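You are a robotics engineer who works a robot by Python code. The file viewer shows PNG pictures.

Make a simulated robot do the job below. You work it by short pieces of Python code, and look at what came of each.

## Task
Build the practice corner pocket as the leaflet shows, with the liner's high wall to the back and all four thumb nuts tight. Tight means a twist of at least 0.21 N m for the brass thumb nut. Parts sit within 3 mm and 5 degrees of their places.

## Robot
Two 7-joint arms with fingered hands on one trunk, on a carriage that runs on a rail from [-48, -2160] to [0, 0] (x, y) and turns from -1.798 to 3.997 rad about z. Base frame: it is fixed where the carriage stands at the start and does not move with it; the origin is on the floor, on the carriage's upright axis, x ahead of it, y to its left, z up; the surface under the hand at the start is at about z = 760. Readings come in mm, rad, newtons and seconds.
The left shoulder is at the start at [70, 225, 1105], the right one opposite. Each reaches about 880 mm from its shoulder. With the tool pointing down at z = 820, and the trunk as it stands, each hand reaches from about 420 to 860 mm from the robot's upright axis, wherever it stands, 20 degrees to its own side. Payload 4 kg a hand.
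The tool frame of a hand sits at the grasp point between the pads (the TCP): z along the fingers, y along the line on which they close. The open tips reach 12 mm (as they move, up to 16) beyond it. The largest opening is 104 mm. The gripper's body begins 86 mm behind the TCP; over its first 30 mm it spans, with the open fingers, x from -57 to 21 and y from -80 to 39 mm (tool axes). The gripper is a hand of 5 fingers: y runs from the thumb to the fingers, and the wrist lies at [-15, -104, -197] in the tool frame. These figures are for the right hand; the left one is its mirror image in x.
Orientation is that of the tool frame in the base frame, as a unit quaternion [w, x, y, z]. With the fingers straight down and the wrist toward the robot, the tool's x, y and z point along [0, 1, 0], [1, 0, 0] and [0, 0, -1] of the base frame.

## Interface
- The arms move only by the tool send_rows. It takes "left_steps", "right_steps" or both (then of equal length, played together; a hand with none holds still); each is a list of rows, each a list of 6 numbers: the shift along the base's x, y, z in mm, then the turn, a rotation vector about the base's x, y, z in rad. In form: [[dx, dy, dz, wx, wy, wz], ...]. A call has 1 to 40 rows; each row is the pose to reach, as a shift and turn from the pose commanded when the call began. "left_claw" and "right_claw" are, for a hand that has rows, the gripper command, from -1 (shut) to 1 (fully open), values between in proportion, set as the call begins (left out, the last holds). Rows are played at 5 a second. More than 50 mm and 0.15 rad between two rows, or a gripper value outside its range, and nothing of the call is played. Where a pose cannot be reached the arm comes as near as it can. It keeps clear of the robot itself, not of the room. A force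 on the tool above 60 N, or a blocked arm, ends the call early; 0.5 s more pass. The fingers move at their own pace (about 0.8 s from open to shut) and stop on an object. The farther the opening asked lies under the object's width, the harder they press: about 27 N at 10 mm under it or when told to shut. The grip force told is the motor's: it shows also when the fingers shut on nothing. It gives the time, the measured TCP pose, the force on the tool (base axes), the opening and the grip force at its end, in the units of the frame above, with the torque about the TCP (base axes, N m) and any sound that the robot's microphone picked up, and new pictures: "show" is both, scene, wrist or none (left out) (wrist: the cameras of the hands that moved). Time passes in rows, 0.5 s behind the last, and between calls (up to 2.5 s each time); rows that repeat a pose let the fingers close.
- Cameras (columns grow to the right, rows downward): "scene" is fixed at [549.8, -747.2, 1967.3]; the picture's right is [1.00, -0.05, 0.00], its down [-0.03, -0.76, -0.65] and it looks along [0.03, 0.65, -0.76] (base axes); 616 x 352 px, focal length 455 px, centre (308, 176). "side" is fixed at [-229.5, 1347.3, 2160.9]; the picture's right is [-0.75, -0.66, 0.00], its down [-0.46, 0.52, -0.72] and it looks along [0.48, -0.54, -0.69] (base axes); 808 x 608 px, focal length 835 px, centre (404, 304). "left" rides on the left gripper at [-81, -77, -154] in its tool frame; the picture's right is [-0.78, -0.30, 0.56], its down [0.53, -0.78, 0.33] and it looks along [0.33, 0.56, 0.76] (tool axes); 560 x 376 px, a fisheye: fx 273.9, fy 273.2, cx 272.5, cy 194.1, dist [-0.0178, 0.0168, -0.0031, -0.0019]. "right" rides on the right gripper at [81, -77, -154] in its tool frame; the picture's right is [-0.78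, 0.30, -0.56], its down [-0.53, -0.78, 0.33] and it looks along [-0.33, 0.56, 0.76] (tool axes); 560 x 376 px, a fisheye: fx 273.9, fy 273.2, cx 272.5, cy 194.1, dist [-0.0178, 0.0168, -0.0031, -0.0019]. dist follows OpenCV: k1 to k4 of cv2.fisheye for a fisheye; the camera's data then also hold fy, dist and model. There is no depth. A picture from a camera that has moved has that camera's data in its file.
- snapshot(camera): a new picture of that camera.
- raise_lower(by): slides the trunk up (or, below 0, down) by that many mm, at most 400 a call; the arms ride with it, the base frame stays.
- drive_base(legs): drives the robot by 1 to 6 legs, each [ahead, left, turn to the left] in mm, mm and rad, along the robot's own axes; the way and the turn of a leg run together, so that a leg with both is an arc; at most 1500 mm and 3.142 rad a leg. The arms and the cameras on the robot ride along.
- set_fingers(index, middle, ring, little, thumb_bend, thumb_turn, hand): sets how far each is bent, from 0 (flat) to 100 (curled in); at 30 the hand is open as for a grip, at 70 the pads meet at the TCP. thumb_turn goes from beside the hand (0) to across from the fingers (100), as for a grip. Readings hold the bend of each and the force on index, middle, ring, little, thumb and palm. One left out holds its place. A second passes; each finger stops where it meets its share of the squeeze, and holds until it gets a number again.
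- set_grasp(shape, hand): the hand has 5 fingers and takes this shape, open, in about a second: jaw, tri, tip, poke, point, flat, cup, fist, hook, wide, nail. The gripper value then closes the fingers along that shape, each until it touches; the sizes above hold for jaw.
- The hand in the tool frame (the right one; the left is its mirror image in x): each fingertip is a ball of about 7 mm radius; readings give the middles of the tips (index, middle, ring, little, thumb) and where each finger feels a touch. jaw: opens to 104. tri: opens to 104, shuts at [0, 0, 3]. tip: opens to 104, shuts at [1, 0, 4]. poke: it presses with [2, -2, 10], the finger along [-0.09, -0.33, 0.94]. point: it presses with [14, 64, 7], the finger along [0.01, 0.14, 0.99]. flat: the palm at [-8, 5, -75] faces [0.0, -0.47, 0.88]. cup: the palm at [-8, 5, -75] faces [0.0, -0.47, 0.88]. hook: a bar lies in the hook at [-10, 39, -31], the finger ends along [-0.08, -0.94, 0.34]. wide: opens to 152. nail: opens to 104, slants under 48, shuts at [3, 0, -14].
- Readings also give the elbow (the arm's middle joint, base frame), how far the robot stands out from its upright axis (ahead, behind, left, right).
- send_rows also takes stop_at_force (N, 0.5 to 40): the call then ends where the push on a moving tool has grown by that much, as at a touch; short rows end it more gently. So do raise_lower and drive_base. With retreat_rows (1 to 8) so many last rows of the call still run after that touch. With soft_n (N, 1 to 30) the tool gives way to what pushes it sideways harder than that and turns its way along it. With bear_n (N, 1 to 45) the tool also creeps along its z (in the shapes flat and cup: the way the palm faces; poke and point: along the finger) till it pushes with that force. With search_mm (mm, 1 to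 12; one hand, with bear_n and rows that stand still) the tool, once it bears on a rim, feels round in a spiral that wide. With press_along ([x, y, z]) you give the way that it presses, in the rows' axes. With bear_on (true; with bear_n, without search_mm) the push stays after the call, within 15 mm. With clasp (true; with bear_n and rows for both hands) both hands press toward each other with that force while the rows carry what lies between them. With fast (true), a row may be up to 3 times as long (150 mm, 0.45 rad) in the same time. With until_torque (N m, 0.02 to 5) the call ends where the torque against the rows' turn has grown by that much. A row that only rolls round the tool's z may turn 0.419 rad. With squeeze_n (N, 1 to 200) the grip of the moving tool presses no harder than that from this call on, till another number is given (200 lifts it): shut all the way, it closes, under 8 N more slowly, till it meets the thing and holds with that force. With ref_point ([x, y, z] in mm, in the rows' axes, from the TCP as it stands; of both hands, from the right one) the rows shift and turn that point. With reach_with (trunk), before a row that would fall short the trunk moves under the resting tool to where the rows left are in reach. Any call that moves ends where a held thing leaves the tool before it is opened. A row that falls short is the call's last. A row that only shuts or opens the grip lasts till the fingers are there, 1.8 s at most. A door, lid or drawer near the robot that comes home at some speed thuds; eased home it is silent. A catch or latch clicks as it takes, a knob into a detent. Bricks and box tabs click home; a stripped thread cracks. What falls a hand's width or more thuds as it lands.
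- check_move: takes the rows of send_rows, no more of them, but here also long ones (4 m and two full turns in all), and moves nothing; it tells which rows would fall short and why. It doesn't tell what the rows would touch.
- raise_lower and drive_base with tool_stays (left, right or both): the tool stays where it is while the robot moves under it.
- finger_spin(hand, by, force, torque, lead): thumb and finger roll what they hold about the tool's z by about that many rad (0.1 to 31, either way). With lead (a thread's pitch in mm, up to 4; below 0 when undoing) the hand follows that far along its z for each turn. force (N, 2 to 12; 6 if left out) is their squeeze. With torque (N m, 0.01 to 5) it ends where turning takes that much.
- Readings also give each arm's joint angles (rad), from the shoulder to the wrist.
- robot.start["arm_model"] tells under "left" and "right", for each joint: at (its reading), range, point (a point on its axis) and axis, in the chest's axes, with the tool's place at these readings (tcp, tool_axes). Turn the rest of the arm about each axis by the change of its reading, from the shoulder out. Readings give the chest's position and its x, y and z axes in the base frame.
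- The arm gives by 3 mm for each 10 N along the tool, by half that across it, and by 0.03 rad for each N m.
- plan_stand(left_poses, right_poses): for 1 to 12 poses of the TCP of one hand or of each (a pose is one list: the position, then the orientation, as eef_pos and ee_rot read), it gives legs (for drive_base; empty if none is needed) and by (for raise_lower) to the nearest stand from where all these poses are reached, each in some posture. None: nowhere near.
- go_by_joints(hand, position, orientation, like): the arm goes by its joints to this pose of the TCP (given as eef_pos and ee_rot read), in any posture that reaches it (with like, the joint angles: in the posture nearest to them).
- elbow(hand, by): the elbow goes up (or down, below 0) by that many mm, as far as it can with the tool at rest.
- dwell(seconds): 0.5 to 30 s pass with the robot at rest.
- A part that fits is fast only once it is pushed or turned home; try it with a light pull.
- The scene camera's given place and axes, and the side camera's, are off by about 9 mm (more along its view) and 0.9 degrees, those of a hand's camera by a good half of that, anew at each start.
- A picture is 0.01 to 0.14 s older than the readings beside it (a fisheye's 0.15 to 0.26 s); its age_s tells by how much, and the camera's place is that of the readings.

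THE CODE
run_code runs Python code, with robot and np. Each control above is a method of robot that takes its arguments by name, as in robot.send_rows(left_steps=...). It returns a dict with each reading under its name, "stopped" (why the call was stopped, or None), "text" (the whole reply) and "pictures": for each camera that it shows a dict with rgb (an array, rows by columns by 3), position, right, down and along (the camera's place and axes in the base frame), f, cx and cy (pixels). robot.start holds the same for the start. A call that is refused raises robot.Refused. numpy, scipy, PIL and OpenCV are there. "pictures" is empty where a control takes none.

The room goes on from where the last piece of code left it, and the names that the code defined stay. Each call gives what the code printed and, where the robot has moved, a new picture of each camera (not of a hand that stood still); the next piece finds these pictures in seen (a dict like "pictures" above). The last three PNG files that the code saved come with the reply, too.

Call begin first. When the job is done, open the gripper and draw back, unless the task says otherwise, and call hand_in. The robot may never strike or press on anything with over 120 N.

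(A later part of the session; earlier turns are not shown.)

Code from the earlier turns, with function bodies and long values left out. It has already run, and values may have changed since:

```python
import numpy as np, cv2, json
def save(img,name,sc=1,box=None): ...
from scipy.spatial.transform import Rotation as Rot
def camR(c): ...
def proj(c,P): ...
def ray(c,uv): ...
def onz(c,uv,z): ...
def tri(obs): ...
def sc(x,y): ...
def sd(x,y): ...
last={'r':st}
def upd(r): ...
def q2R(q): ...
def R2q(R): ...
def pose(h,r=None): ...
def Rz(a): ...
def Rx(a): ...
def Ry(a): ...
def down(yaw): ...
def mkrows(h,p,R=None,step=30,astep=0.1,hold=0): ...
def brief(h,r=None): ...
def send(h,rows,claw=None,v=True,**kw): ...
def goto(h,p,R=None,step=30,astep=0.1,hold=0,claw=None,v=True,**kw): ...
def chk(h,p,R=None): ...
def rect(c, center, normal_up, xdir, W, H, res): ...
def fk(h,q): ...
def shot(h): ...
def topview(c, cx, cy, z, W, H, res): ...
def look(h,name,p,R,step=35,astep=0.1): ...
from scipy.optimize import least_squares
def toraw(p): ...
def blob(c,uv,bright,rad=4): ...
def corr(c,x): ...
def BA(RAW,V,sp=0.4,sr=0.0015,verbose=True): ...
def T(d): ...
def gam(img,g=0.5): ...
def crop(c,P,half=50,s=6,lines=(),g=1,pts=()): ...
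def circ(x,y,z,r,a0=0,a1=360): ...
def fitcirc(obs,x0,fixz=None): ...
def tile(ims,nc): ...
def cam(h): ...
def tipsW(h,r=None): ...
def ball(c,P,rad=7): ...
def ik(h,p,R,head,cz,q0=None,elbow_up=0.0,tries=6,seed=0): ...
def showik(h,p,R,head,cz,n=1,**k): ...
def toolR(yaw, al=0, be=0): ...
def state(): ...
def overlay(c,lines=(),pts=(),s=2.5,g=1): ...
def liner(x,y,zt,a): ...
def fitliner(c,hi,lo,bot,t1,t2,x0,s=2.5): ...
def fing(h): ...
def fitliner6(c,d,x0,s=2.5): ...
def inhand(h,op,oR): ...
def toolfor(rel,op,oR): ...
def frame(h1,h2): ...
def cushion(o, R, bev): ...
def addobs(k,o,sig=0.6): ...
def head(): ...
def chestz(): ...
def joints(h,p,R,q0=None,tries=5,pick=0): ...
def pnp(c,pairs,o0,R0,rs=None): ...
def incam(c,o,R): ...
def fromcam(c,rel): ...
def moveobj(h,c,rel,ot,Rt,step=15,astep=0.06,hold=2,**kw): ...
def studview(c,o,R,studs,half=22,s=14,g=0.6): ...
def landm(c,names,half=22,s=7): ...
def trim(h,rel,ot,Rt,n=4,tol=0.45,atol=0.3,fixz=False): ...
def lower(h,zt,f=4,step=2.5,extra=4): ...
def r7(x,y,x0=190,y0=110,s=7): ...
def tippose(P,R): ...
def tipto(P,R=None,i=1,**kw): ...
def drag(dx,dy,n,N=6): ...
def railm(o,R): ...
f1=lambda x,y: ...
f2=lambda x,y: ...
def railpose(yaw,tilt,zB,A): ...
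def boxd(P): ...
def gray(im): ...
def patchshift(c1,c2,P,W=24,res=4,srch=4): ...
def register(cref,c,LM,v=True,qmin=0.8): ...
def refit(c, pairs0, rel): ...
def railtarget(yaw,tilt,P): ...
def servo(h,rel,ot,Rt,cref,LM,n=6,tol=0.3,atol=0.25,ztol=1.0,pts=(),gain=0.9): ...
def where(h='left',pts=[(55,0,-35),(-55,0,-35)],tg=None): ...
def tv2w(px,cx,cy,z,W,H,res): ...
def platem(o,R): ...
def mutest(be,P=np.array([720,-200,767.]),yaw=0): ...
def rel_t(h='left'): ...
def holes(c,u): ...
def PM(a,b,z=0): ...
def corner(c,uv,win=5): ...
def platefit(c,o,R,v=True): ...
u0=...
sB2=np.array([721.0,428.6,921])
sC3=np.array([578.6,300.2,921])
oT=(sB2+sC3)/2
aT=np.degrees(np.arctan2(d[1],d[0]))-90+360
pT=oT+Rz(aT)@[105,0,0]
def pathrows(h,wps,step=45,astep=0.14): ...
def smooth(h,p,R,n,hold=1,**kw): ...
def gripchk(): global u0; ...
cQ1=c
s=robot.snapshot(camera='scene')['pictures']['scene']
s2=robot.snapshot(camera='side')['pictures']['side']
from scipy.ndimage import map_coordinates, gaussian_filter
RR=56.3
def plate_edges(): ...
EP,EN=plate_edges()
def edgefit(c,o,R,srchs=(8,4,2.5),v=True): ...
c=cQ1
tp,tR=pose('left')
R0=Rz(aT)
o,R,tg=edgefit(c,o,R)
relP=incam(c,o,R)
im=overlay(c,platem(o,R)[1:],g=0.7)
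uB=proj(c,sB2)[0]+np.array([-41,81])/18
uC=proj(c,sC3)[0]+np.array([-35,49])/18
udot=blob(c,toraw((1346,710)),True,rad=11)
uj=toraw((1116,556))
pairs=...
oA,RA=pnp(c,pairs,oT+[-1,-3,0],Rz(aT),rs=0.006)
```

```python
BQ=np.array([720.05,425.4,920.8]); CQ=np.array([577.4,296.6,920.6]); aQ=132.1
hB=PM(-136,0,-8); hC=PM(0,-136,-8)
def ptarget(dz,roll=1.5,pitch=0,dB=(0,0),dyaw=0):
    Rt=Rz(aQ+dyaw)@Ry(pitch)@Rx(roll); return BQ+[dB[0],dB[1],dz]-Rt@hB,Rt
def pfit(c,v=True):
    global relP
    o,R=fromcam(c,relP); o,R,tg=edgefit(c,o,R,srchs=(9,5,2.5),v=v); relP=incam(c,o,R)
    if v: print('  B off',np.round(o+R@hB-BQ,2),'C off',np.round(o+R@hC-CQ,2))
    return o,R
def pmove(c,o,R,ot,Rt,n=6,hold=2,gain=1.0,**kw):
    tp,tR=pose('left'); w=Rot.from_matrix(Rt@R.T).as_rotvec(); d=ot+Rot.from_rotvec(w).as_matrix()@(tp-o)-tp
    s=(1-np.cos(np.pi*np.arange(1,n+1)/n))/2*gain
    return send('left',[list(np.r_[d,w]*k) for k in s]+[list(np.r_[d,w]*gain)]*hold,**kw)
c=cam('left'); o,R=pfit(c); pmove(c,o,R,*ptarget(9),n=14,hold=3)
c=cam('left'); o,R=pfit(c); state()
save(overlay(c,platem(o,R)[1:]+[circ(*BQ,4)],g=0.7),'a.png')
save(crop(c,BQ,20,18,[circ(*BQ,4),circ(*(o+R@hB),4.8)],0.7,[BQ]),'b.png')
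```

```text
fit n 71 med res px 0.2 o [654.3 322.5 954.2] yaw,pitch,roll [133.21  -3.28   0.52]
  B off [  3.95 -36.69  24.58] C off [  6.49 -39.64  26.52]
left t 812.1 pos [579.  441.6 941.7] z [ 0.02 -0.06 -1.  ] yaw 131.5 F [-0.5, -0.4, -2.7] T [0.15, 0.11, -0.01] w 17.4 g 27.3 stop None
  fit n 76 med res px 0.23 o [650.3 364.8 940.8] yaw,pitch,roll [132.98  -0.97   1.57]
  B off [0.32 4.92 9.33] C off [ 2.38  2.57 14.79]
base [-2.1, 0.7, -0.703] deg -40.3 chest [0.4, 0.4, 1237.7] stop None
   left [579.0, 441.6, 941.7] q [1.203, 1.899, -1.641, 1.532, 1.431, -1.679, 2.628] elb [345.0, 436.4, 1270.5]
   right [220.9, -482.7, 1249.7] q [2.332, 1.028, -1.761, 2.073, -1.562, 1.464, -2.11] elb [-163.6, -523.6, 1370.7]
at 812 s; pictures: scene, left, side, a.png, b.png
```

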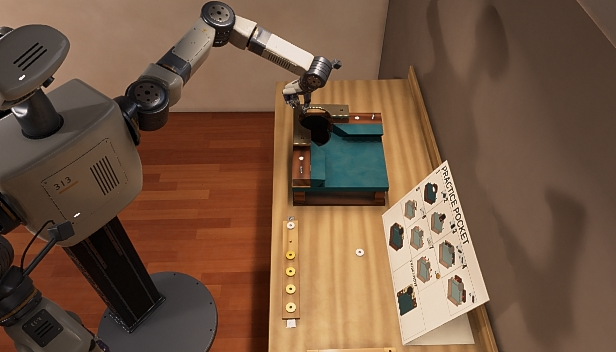

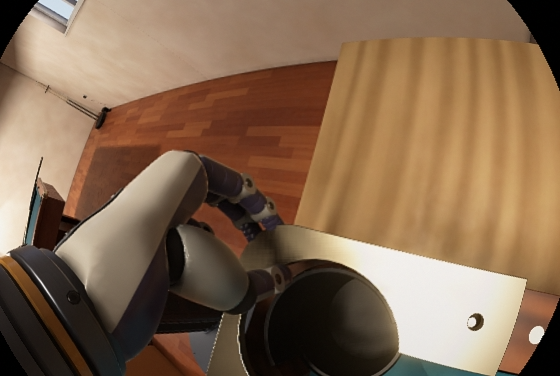

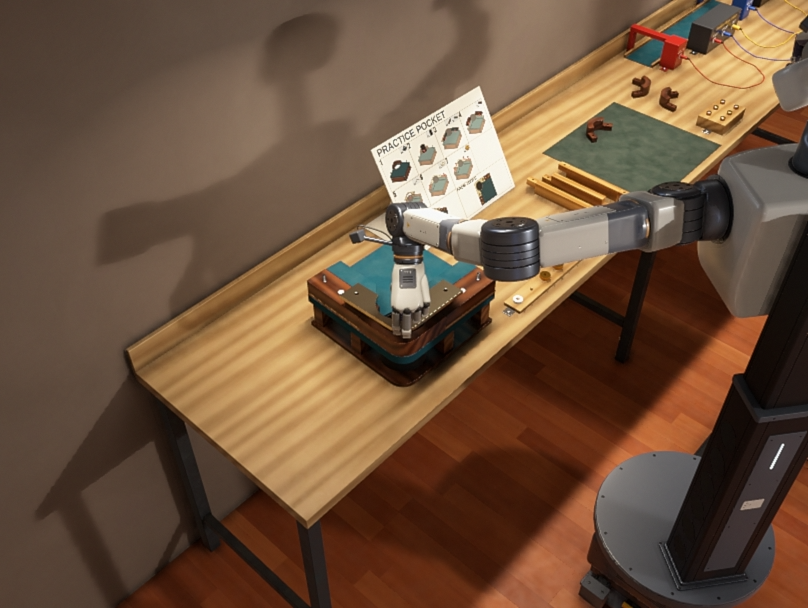

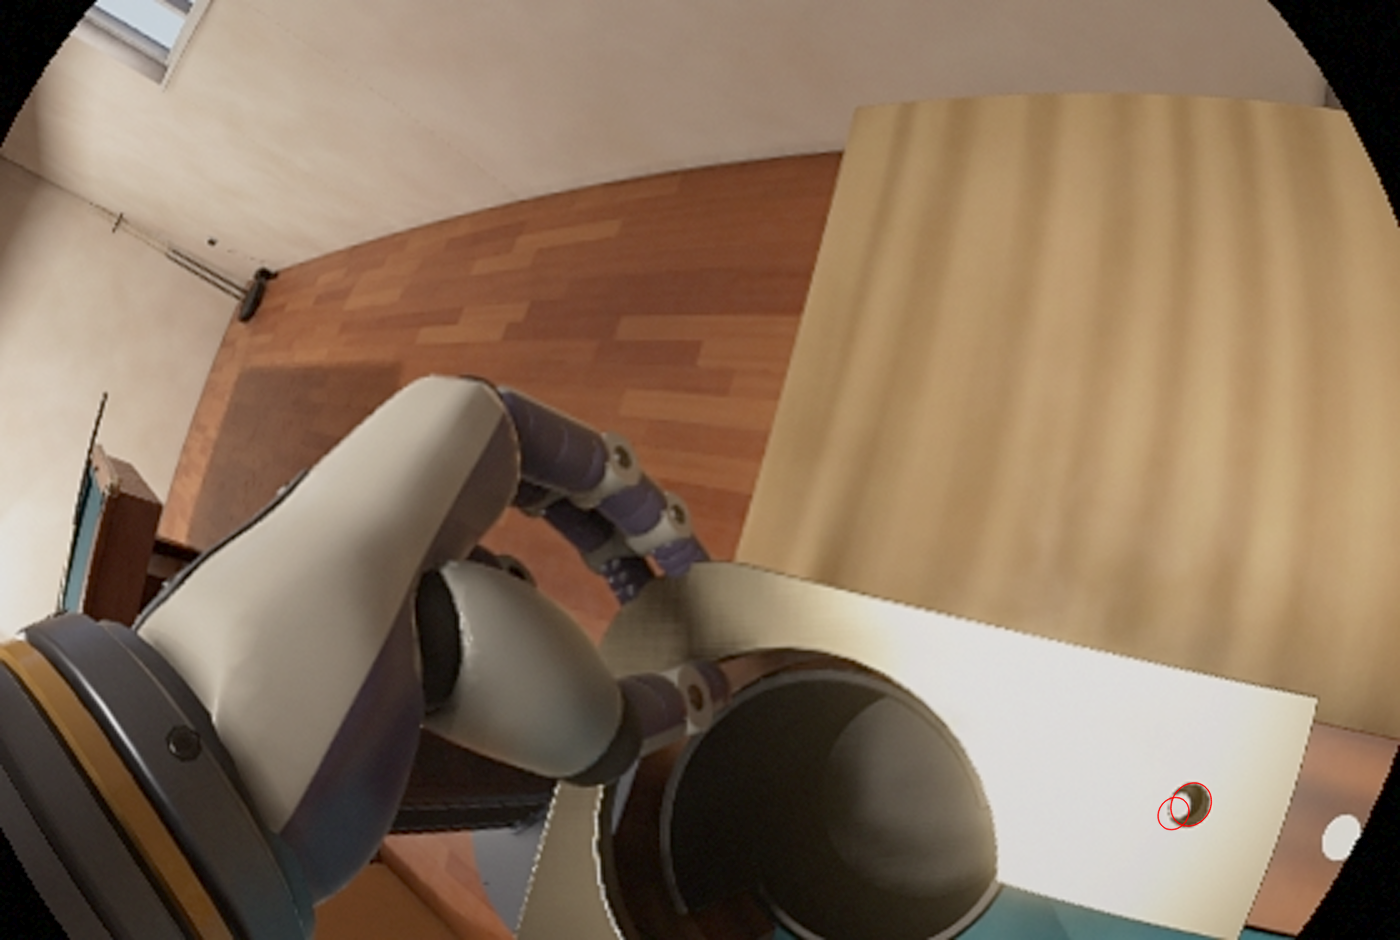

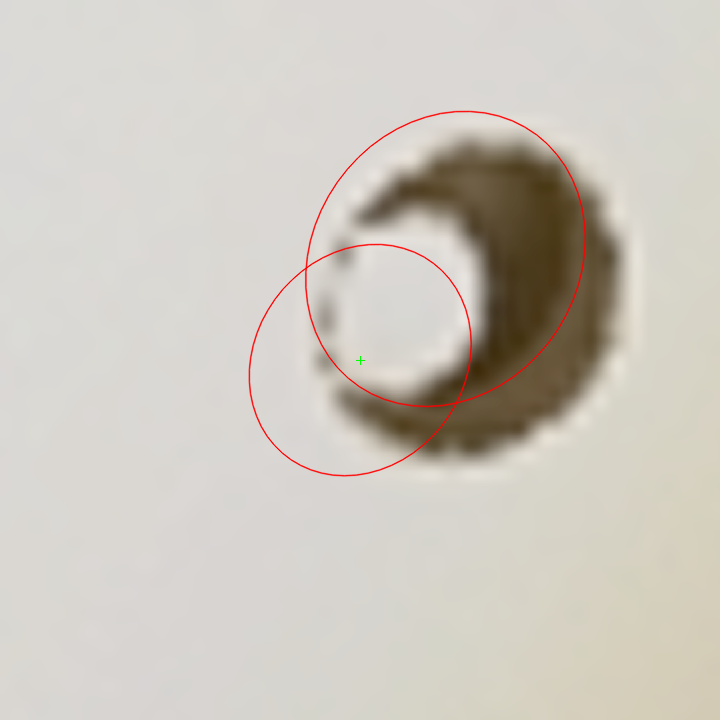

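```python
dotQ=onz(cQ1,udot,900.7)
def studinhole(c,o,R,P,rdisc=3.25,rh=4.2):
    g=c['rgb'].astype(float).mean(2); ht=o+R@PM(-136,0); u=proj(c,ht)[0]
    U,V_=np.meshgrid(np.arange(int(u[0])-12,int(u[0])+13),np.arange(int(u[1])-12,int(u[1])+13)); U=U.ravel(); V_=V_.ravel()
    D=np.array([ray(c,(a,b)) for a,b in zip(U,V_)])
    Ph=c['position']+D*((ht[2]-c['position'][2])/D[:,2])[:,None]; Pb=c['position']+D*((ht[2]-8-c['position'][2])/D[:,2])[:,None]; Ps=c['position']+D*((P[2]-c['position'][2])/D[:,2])[:,None]
    m=(np.linalg.norm((Ph-ht)[:,:2],axis=1)<rh); val=np.clip((g[V_,U][m]-80)/120,0,1); Ps=Ps[m]
    best=None
    for dx in np.arange(-6,6.01,0.2):
        for dy in np.arange(-6,6.01,0.2):
            pr=np.clip((rdisc-np.hypot(Ps[:,0]-ht[0]-dx,Ps[:,1]-ht[1]-dy))/0.7+0.5,0,1); e=((pr-val)**2).mean()
            if best is None or e<best[0]: best=(e,dx,dy)
    return np.array([ht[0]+best[1],ht[1]+best[2],P[2]]),best[0],val.mean()
def pmeas(v=True):
    c=cam('left'); o,R=pfit(c,False)
    S,e,fr=studinhole(c,o,R,BQ); dd=dotQ-onz(c,blob(c,proj(c,dotQ)[0],True,rad=11),900.7)
    sh=(BQ-S) if (e<0.06 and fr>0.15) else dd
    c=dict(c); c['position']=c['position']+sh; o=o+sh
    if v: print('  stud shift',np.round(BQ-S,2)[:2],'e %.3f fr %.2f'%(e,fr),'dot shift',np.round(dd,2)[:2],'B off',np.round(o+R@hB-BQ,2),'C off',np.round(o+R@hC-CQ,2),'ypr',np.round(np.degrees(Rot.from_matrix(R).as_euler('ZYX')),2))
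    return c,o,R
c,o,R=pmeas()
for dz,g_ in[(6,0.9),(4,0.8),(3.5,0.7)]:
    pmove(c,o,R,*ptarget(dz),n=3,hold=2,gain=g_,v=False); c,o,R=pmeas()
save(crop(c,BQ,20,18,[circ(*BQ,3.25),circ(*(o+R@hB),4.8)],0.7,[BQ]),'b.png'); brief('left')
```

```text
stud shift [-0.58 -1.96] e 0.005 fr 0.32 dot shift [-1.36 -1.81] B off [-0.26  2.96  9.33] C off [ 1.81  0.61 14.67] ypr [132.98  -1.04   1.53]
  stud shift [ 0.61 -2.63] e 0.003 fr 0.16 dot shift [-0.13 -2.11] B off [-1.08 -2.75  7.  ] C off [-3.56 -0.11 11.01] ypr [131.01   0.45   1.14]
  stud shift [-1.09 -2.55] e 0.005 fr 0.43 dot shift [-1.24 -2.42] B off [-0.34  0.43  4.52] C off [-0.15  0.12  9.92] ypr [132.19   0.24   1.55]
  stud shift [-0.22 -2.03] e 0.003 fr 0.29 dot shift [-0.33 -1.88] B off [ 0.09 -1.59  3.51] C off [-0.33 -1.23  8.81] ypr [131.93   0.46   1.52]
left t 815.4 pos [580.5 440.3 934.7] z [ 0.03 -0.07 -1.  ] yaw 131.7 F [-0.2, 0.9, -2.9] T [0.13, 0.11, 0.0] w 17.8 g 27.2 stop None
at 815 s; pictures: scene, left, side, b.png
```

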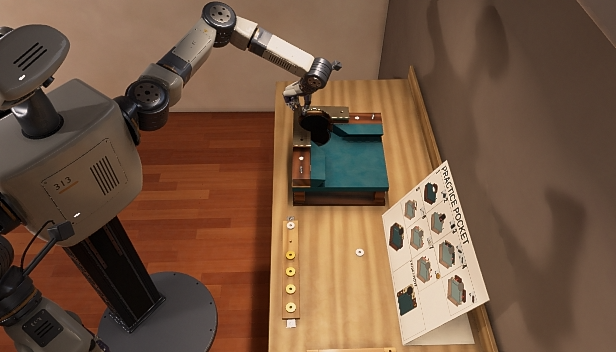

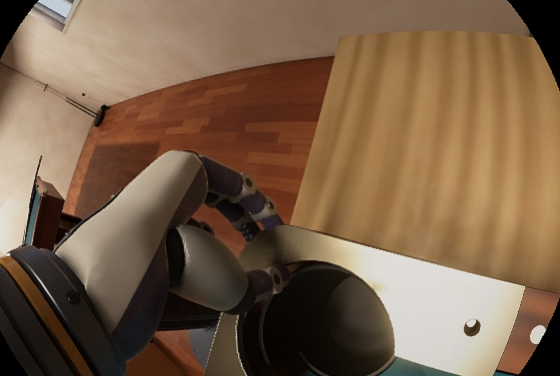

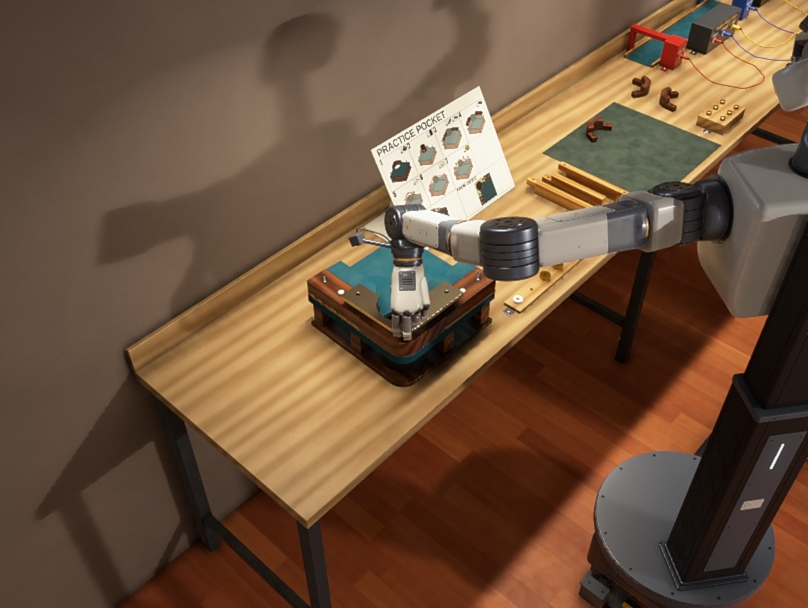

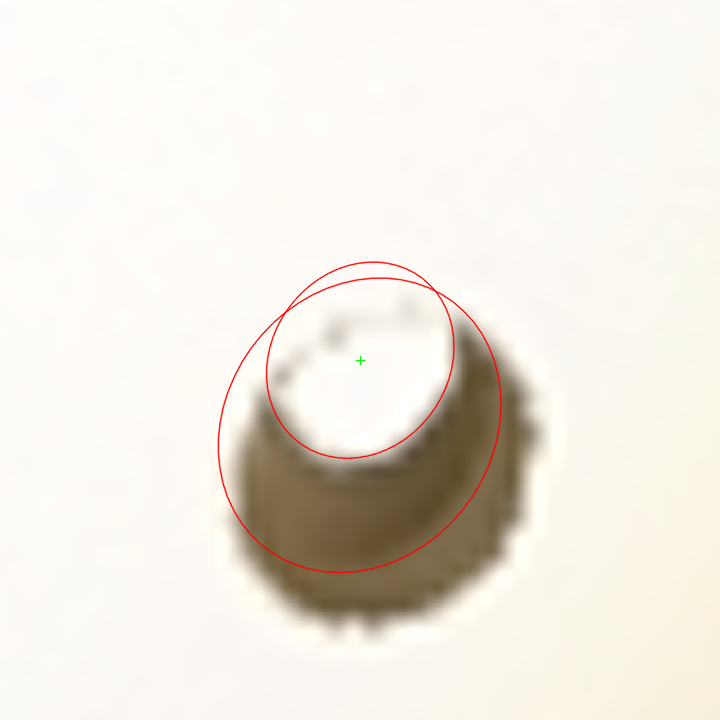

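```python
for k in range(10):
    c,o,R=pmeas(); e=o+R@hB-BQ
    if np.hypot(*e[:2])<0.65 and e[2]<4.5:
        send('left',[[-0.5*e[0],-0.5*e[1],-(e[2]+4)*(i+1)/4,0,0,0] for i in range(4)]+[[-0.5*e[0],-0.5*e[1],-(e[2]+4),0,0,0]],stop_at_force=3)
        c,o,R=pmeas(); break
    send('left',[[-0.75*e[0],-0.75*e[1],0.7*(2.5-e[2]),0,0,0]]*3,v=False)
save(tile([crop(c,BQ,20,18,[circ(*BQ,3.25),circ(*(o+R@hB),4.8)],0.7,[BQ]),overlay(c,s=1.9)],2),'b.png'); brief('left'); rel_t()
```

```text
stud shift [-0.22 -2.03] e 0.003 fr 0.28 dot shift [-0.34 -1.87] B off [ 0.09 -1.6   3.51] C off [-0.33 -1.23  8.84] ypr [131.93   0.51   1.53]
  stud shift [-0.91 -2.53] e 0.005 fr 0.47 dot shift [-0.39 -2.6 ] B off [-0.33  0.6   2.78] C off [-0.57  0.78  8.46] ypr [132.     0.44   1.63]
  stud shift [-1.18 -3.03] e 0.006 fr 0.39 dot shift [-0.65 -2.85] B off [ 0.12 -0.45  3.11] C off [-0.73  0.41  8.85] ypr [131.75   0.96   1.65]
left t 818.1 pos [581.1 443.6 926. ] z [ 0.02 -0.07 -1.  ] yaw 131.5 F [-1.6, 0.3, -2.4] T [0.17, 0.09, -0.01] w 17.3 g 27.1 stop None
  stud shift [ 0.55 -2.29] e 0.004 fr 0.44 dot shift [ 2.55 -2.58] B off [ 1.21 -0.14 -2.54] C off [ 0.48  0.49 -0.27] ypr [131.8    0.76   0.62]
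left t 818.1 pos [581.1 443.6 926. ] z [ 0.02 -0.07 -1.  ] yaw 131.5 F [-1.6, 0.3, -2.4] T [0.17, 0.09, -0.01] w 17.3 g 27.1 stop None
   touch-tip [[2.2, -3.0, 0.1], [-2.0, -2.3, 0.8], None, None, [0.2, 4.0, 0.1]] ff [16.7, 15.3, 0.0, 0.1, 27.0, 0.0] tips [[-8.8, 16.1, 3.7], [8.9, 16.2, 4.1], [-0.5, -18.6, 3.3]]
at 818 s; pictures: scene, left, side
```

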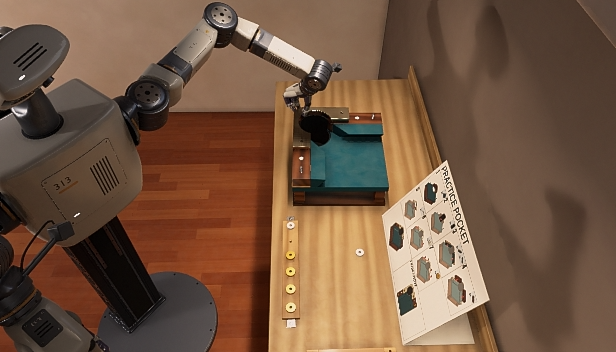

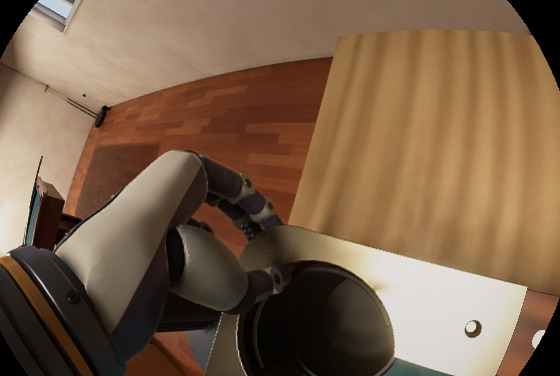

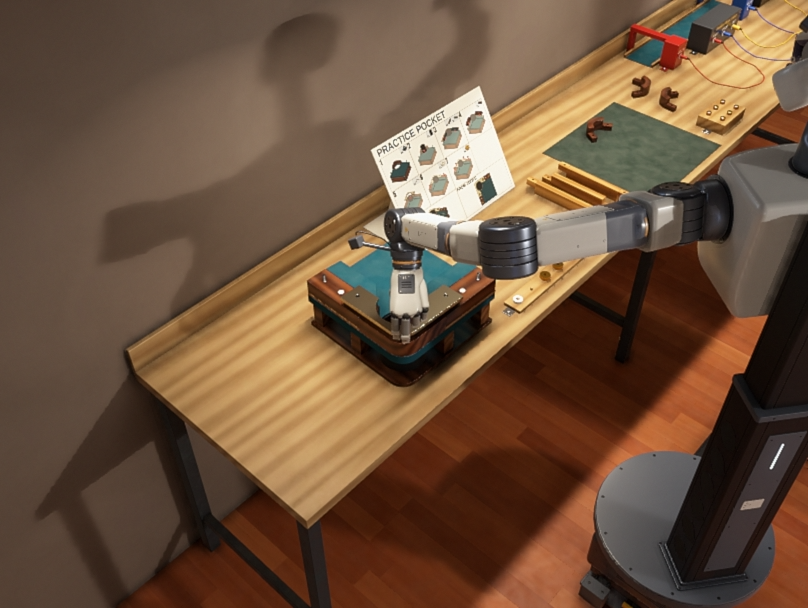

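```python
send('left',[[-1.1,0,0,0,0,0]]*3); c,o,R=pmeas()
send('left',[[0,0,-1*(i+1),0,0,0] for i in range(3)]+[[0,0,-3,0,0,0]]*3,stop_at_force=3); c,o,R=pmeas()
save(crop(c,BQ,20,18,[circ(*BQ,3.25),circ(*(o+R@hB),4.8)],0.7,[BQ]),'b.png')
s=robot.snapshot(camera='scene')['pictures']['scene']; s2=robot.snapshot(camera='side')['pictures']['side']
save(tile([cv2.resize(s['rgb'][95:185,280:370],None,fx=9,fy=9,interpolation=cv2.INTER_CUBIC),cv2.resize(s2['rgb'][250:380,340:470],None,fx=6.2,fy=6.2,interpolation=cv2.INTER_CUBIC)],2),'a.png')
```

```text
left t 818.8 pos [581.2 443.4 926.9] z [ 0.02 -0.07 -1.  ] yaw 131.5 F [0.7, 0.3, -2.6] T [0.16, 0.17, 0.02] w 17.3 g 26.4 stop None
  stud shift [ 0.16 -2.7 ] e 0.010 fr 0.53 dot shift [ 2.48 -3.37] B off [ 0.35  1.05 -3.63] C off [-0.13  1.42 -0.06] ypr [131.91   0.59   1.  ]
left t 820.2 pos [581.  443.1 923.7] z [ 0.02 -0.07 -1.  ] yaw 131.4 F [0.2, -0.5, -3.1] T [0.16, 0.1, -0.09] w 17.3 g 27.0 stop None
  stud shift [-0.04 -1.47] e 0.013 fr 0.56 dot shift [ 3.54 -2.22] B off [-0.33  1.27 -7.42] C off [-0.68  1.53 -2.82] ypr [131.95   0.12   1.31]
at 820 s; pictures: scene, side, b.png, a.png
```

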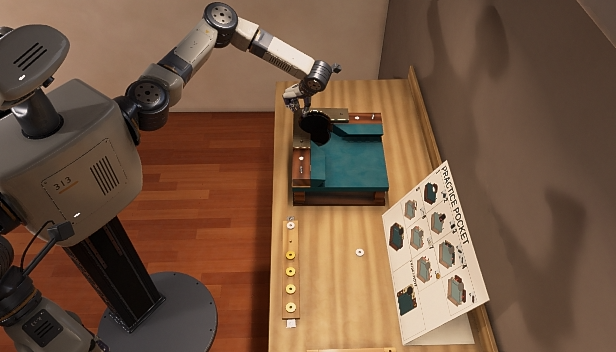

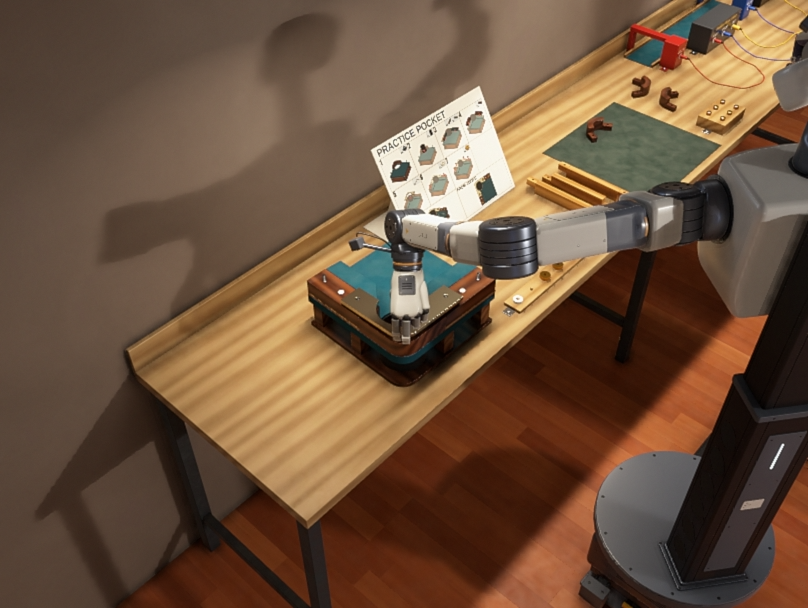

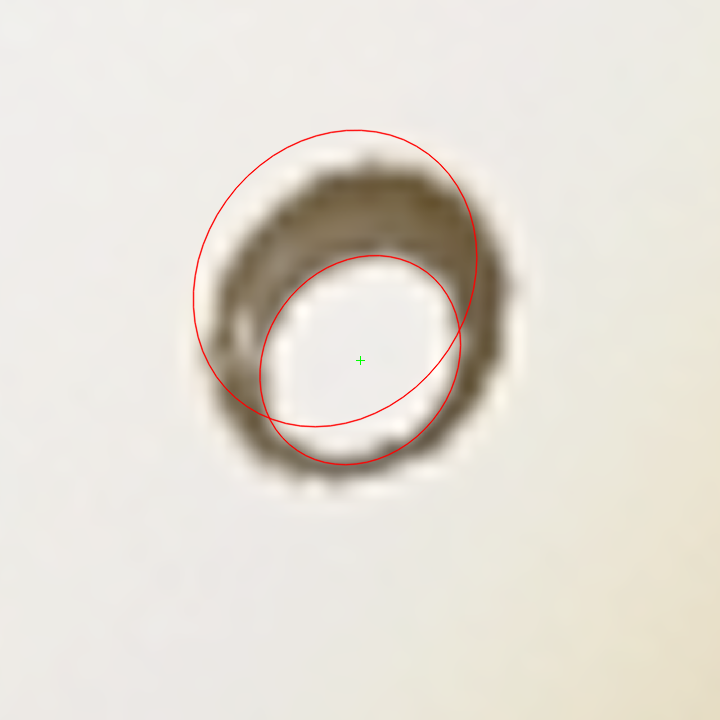

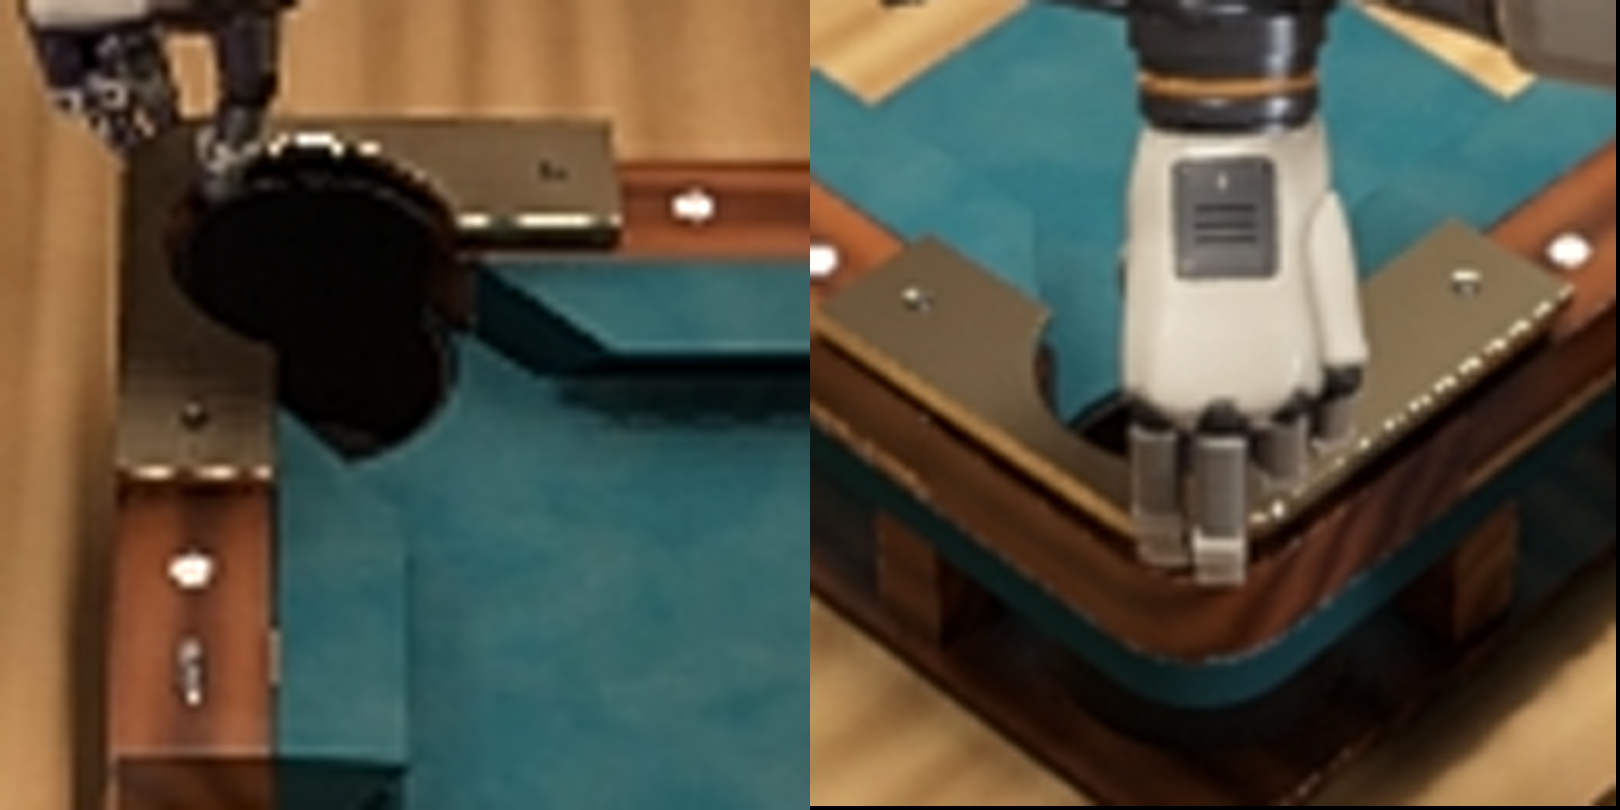

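```python
send('left',[[0.3,-1.0,0,0,0,0]]*2+[[0.3,-1.0,-1*(i+1),0,0,0] for i in range(4)]+[[0.3,-1.0,-4,0,0,0]]*4,stop_at_force=3); 
c=cam('left'); o,R=pfit(c); rel_t()
s=robot.snapshot(camera='scene')['pictures']['scene']; s2=robot.snapshot(camera='side')['pictures']['side']
save(tile([cv2.resize(s['rgb'][95:185,280:370],None,fx=9,fy=9,interpolation=cv2.INTER_CUBIC),cv2.resize(s2['rgb'][250:380,340:470],None,fx=6.2,fy=6.2,interpolation=cv2.INTER_CUBIC)],2),'a.png')
```

```text
left t 822.4 pos [580.5 441.5 920.1] z [ 0.02 -0.07 -1.  ] yaw 131.4 F [-1.1, 0.3, -2.2] T [0.12, 0.1, -0.08] w 17.3 g 27.1 stop None
  fit n 76 med res px 0.24 o [649.9 363.9 920.6] yaw,pitch,roll [131.96   0.3    3.32]
  B off [  0.95   2.32 -13.78] C off [ 0.79  2.77 -2.45]
   touch-tip [[1.5, -3.0, 0.7], [-2.1, -2.3, -0.1], None, None, [0.4, 4.1, -0.2]] ff [16.4, 14.9, 0.1, 0.1, 26.5, 0.0] tips [[-8.8, 16.1, 3.7], [8.9, 16.2, 4.1], [-0.5, -18.6, 3.3]]
at 822 s; pictures: scene, left, side, a.png
```

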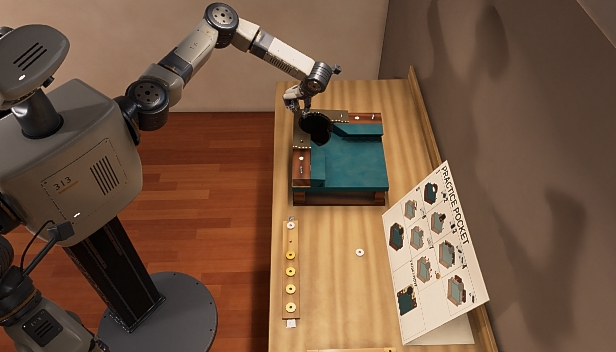

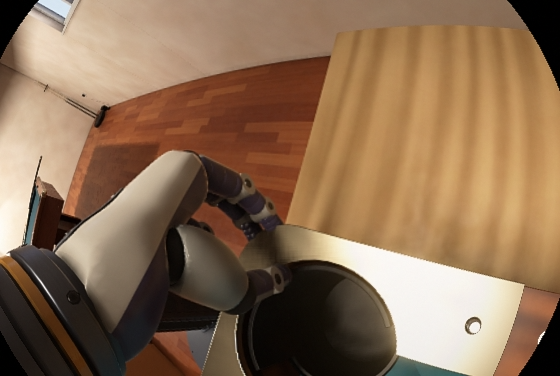

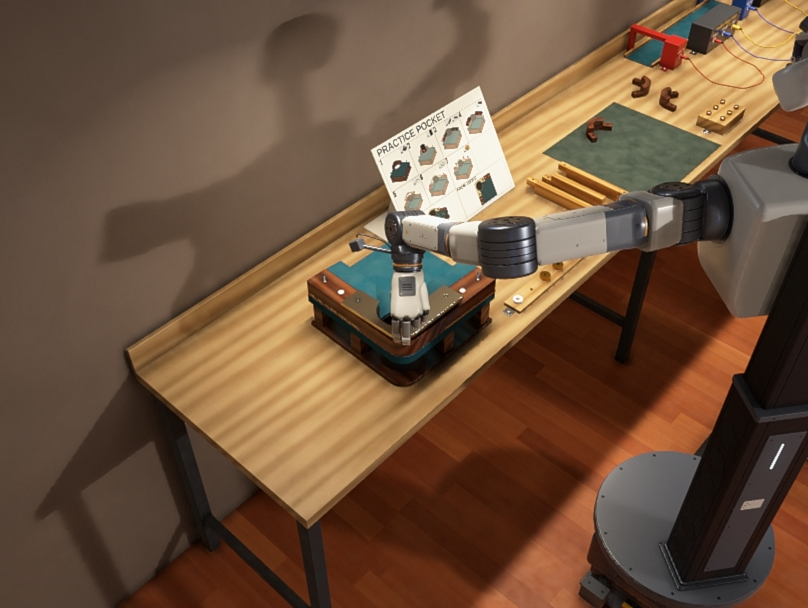

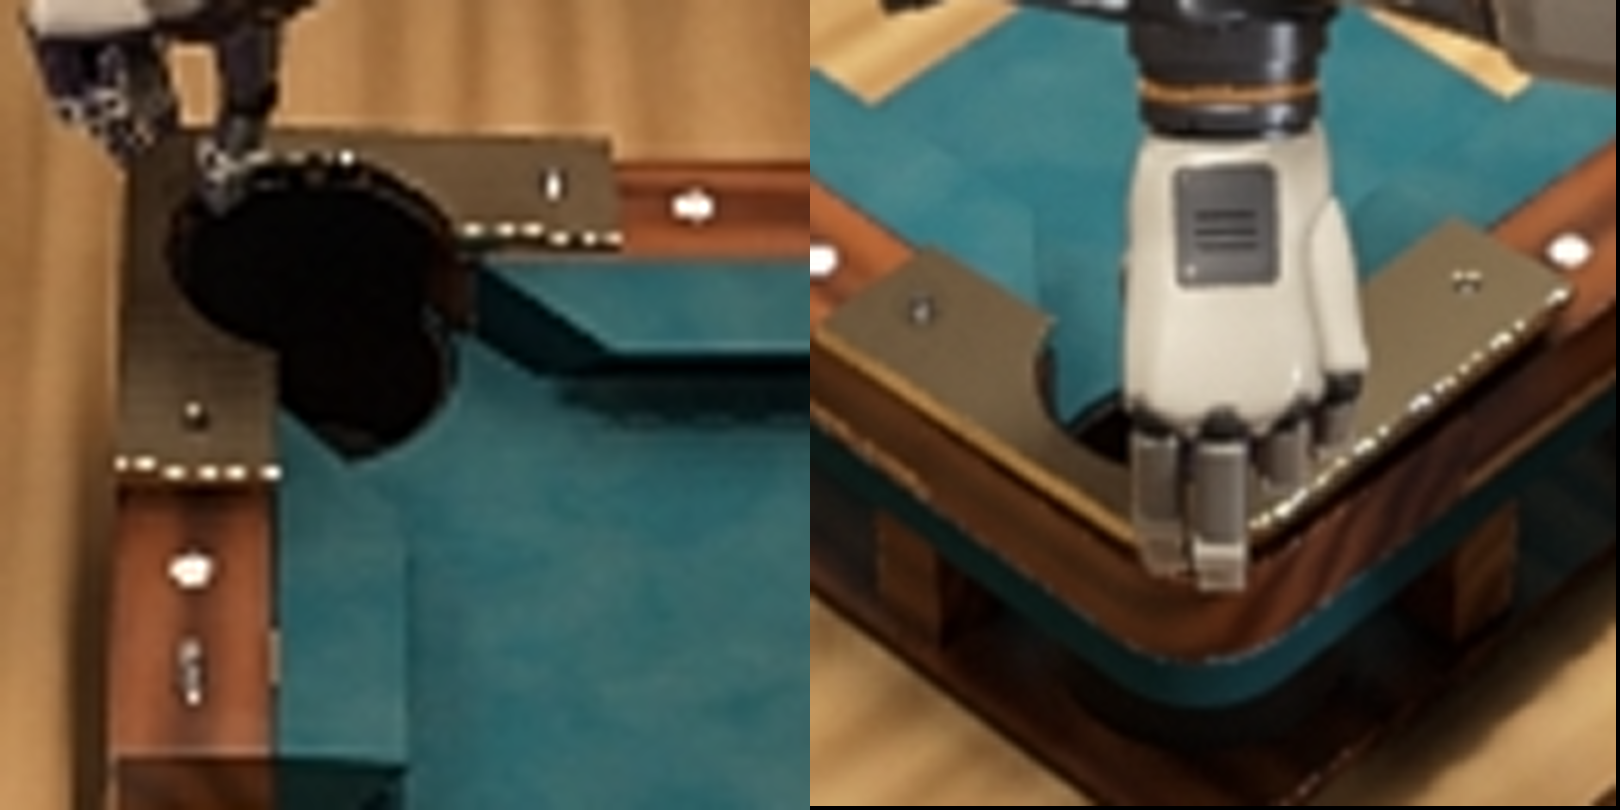

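```python
def proll():
    c=cam('left'); o,R=pfit(c,False); y=np.degrees(Rot.from_matrix(R).as_euler('ZYX')); b=o+R@hB-BQ; cc=o+R@hC-CQ
    print('  ypr',np.round(y,2),'B',np.round(b,1),'C',np.round(cc,1),'C-B',np.round(cc-b,1),'F',last['r']['left_force'],'T',last['r']['left_ft_torque']); return c,o,R,y,cc
for d in[(0.4,-0.8),(0.4,-0.8),(0.3,-0.6),(0.6,0),(-0.8,-0.6)]:
    send('left',[[d[0],d[1],0,0,0,0]]*3,v=False); c,o,R,y,cc=proll()
    if y[2]<2.2: break
brief('left')
```

```text
ypr [131.98   0.23   3.23] B [  0.9   2.4 -13.7] C [ 0.7  2.7 -2.6] C-B [-0.1  0.4 11. ] F [-0.9, 2.2, -2.6] T [0.13, 0.09, -0.06]
  ypr [131.8    0.19   3.38] B [  1.4   1.9 -14.4] C [ 0.9  2.8 -2.9] C-B [-0.5  0.9 11.5] F [-1.3, 3.8, -1.0] T [0.13, 0.11, -0.04]
  ypr [131.8    0.01   3.35] B [  1.5   2.  -14. ] C [ 1.   2.8 -2.6] C-B [-0.5  0.8 11.4] F [-1.3, 3.4, -1.5] T [0.1, 0.12, -0.06]
  ypr [131.79   0.05   3.34] B [  1.5   2.  -14. ] C [ 1.   2.8 -2.6] C-B [-0.5  0.9 11.4] F [-2.1, 3.2, -1.8] T [0.09, 0.13, -0.04]
  ypr [131.93   1.88   4.44] B [  1.5   1.8 -13.9] C [1.2 2.8 1.2] C-B [-0.3  1.  15.1] F [-1.7, 6.2, -2.0] T [0.08, 0.14, -0.06]
left t 825.9 pos [580.6 440.4 918.5] z [ 0.02 -0.06 -1.  ] yaw 131.7 F [-1.7, 6.2, -2.0] T [0.08, 0.14, -0.06] w 17.3 g 26.8 stop None
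at 826 s; pictures: scene, side
```

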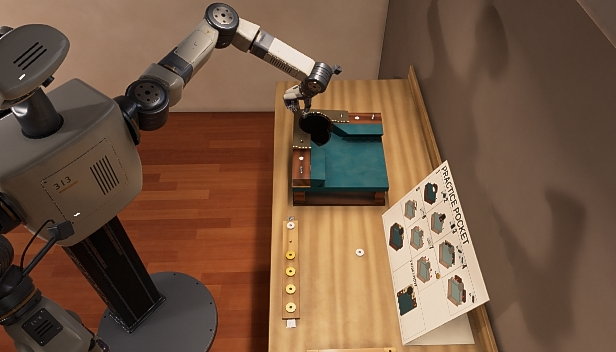

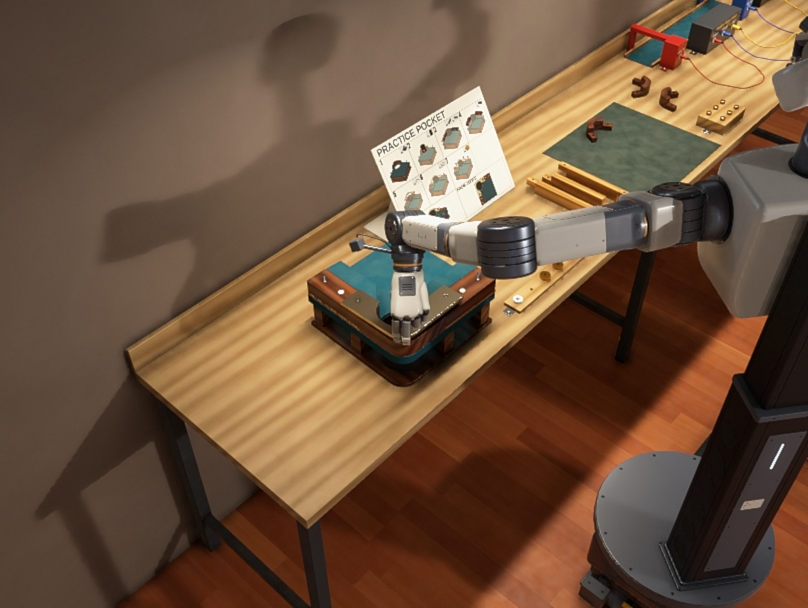

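```python
send('left',[[-0.4,1.4,0.3,0,0,0]]*2+[[-0.9,2.8,0.6,0,0,0]]*3,v=False); c,o,R,y,cc=proll()
for d in[(-0.3,0.8),(-0.3,0.7),(-0.3,0.7),(-0.3,0.6)]:
    if y[2]<2.2: break
    send('left',[[d[0],d[1],0,0,0,0]]*3,v=False); c,o,R,y,cc=proll()
    if last['r']['left_force'][1]<-2.5: break
brief('left'); rel_t()
```

```text
ypr [131.8    0.29   3.36] B [  1.5   2.  -13.9] C [ 1.   2.8 -2.5] C-B [-0.5  0.9 11.5] F [-0.1, 1.2, -2.1] T [0.09, 0.13, -0.07]
  ypr [131.78   0.14   3.31] B [  1.4   2.  -14. ] C [ 0.9  2.9 -2.7] C-B [-0.6  0.9 11.3] F [-0.6, 0.4, -2.7] T [0.1, 0.13, -0.06]
  ypr [132.19  -0.29   3.24] B [  0.2   3.8 -14. ] C [ 0.6  3.6 -2.9] C-B [ 0.4 -0.2 11.1] F [-0.8, 0.3, -1.9] T [0.15, 0.11, -0.06]
  ypr [132.17  -0.02   2.08] B [ -0.2   3.8 -12. ] C [ 0.   3.6 -4.8] C-B [ 0.2 -0.2  7.2] F [0.4, -0.7, -1.0] T [0.15, 0.1, -0.02]
left t 829.1 pos [579.4 442.  919.6] z [ 0.02 -0.07 -1.  ] yaw 131.5 F [0.4, -0.7, -1.0] T [0.15, 0.1, -0.02] w 17.2 g 27.1 stop None
   touch-tip [[1.7, -2.8, 0.0], [0.1, -1.3, 0.5], None, None, [-0.2, 4.9, -0.6]] ff [16.1, 14.6, 0.1, 0.0, 27.5, 0.1] tips [[-8.9, 15.9, 3.9], [7.2, 16.3, 3.9], [0.0, -19.3, 3.3]]
at 829 s; pictures: scene, side
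```

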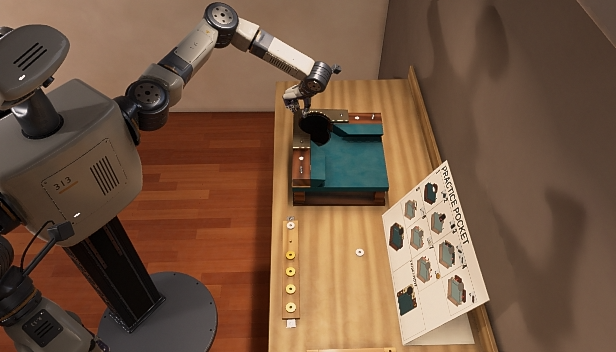

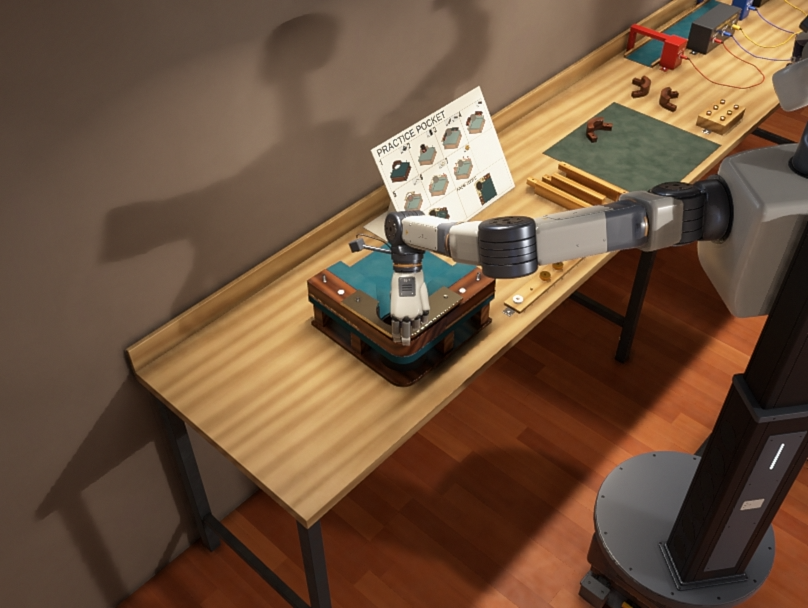

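```python
b=o+R@hB; cc=o+R@hC; mid=(b+cc)/2
Rt=Rz(y[0])@Ry(-0.8); ot=np.r_[mid[:2],b[2]+0.5]-Rt@[0,0,-8]
pmove(c,o,R,ot,Rt,n=8,hold=3,stop_at_force=3); c,o,R,y,cc=proll(); rel_t()
s=robot.snapshot(camera='scene')['pictures']['scene']; s2=robot.snapshot(camera='side')['pictures']['side']
save(tile([cv2.resize(s['rgb'][95:185,280:370],None,fx=9,fy=9,interpolation=cv2.INTER_CUBIC),cv2.resize(s2['rgb'][250:380,340:470],None,fx=6.2,fy=6.2,interpolation=cv2.INTER_CUBIC)],2),'a.png')
```

```text
left t 830.9 pos [579.1 443.7 920.2] z [ 0.04 -0.04 -1.  ] yaw 131.6 F [0.3, -1.1, -2.2] T [0.11, 0.09, -0.01] w 17.2 g 26.4 stop stopped in row 6 (left hand): the force on the tool changed by as much as was asked; the commanded pose now lies on the row's line, as far along as the tool got
  ypr [131.73  -0.27   0.64] B [  0.1   4.1 -11. ] C [-0.8  4.8 -8.6] C-B [-0.9  0.8  2.4] F [0.3, -1.1, -2.2] T [0.11, 0.09, -0.01]
   touch-tip [[1.7, -3.3, 0.4], [0.0, -1.7, 0.0], None, None, [0.1, 3.9, 0.1]] ff [16.2, 14.7, 0.1, 0.0, 28.1, 0.0] tips [[-8.9, 15.9, 3.9], [7.2, 16.3, 3.9], [0.0, -19.3, 3.3]]
at 831 s; pictures: scene, side, a.png
```

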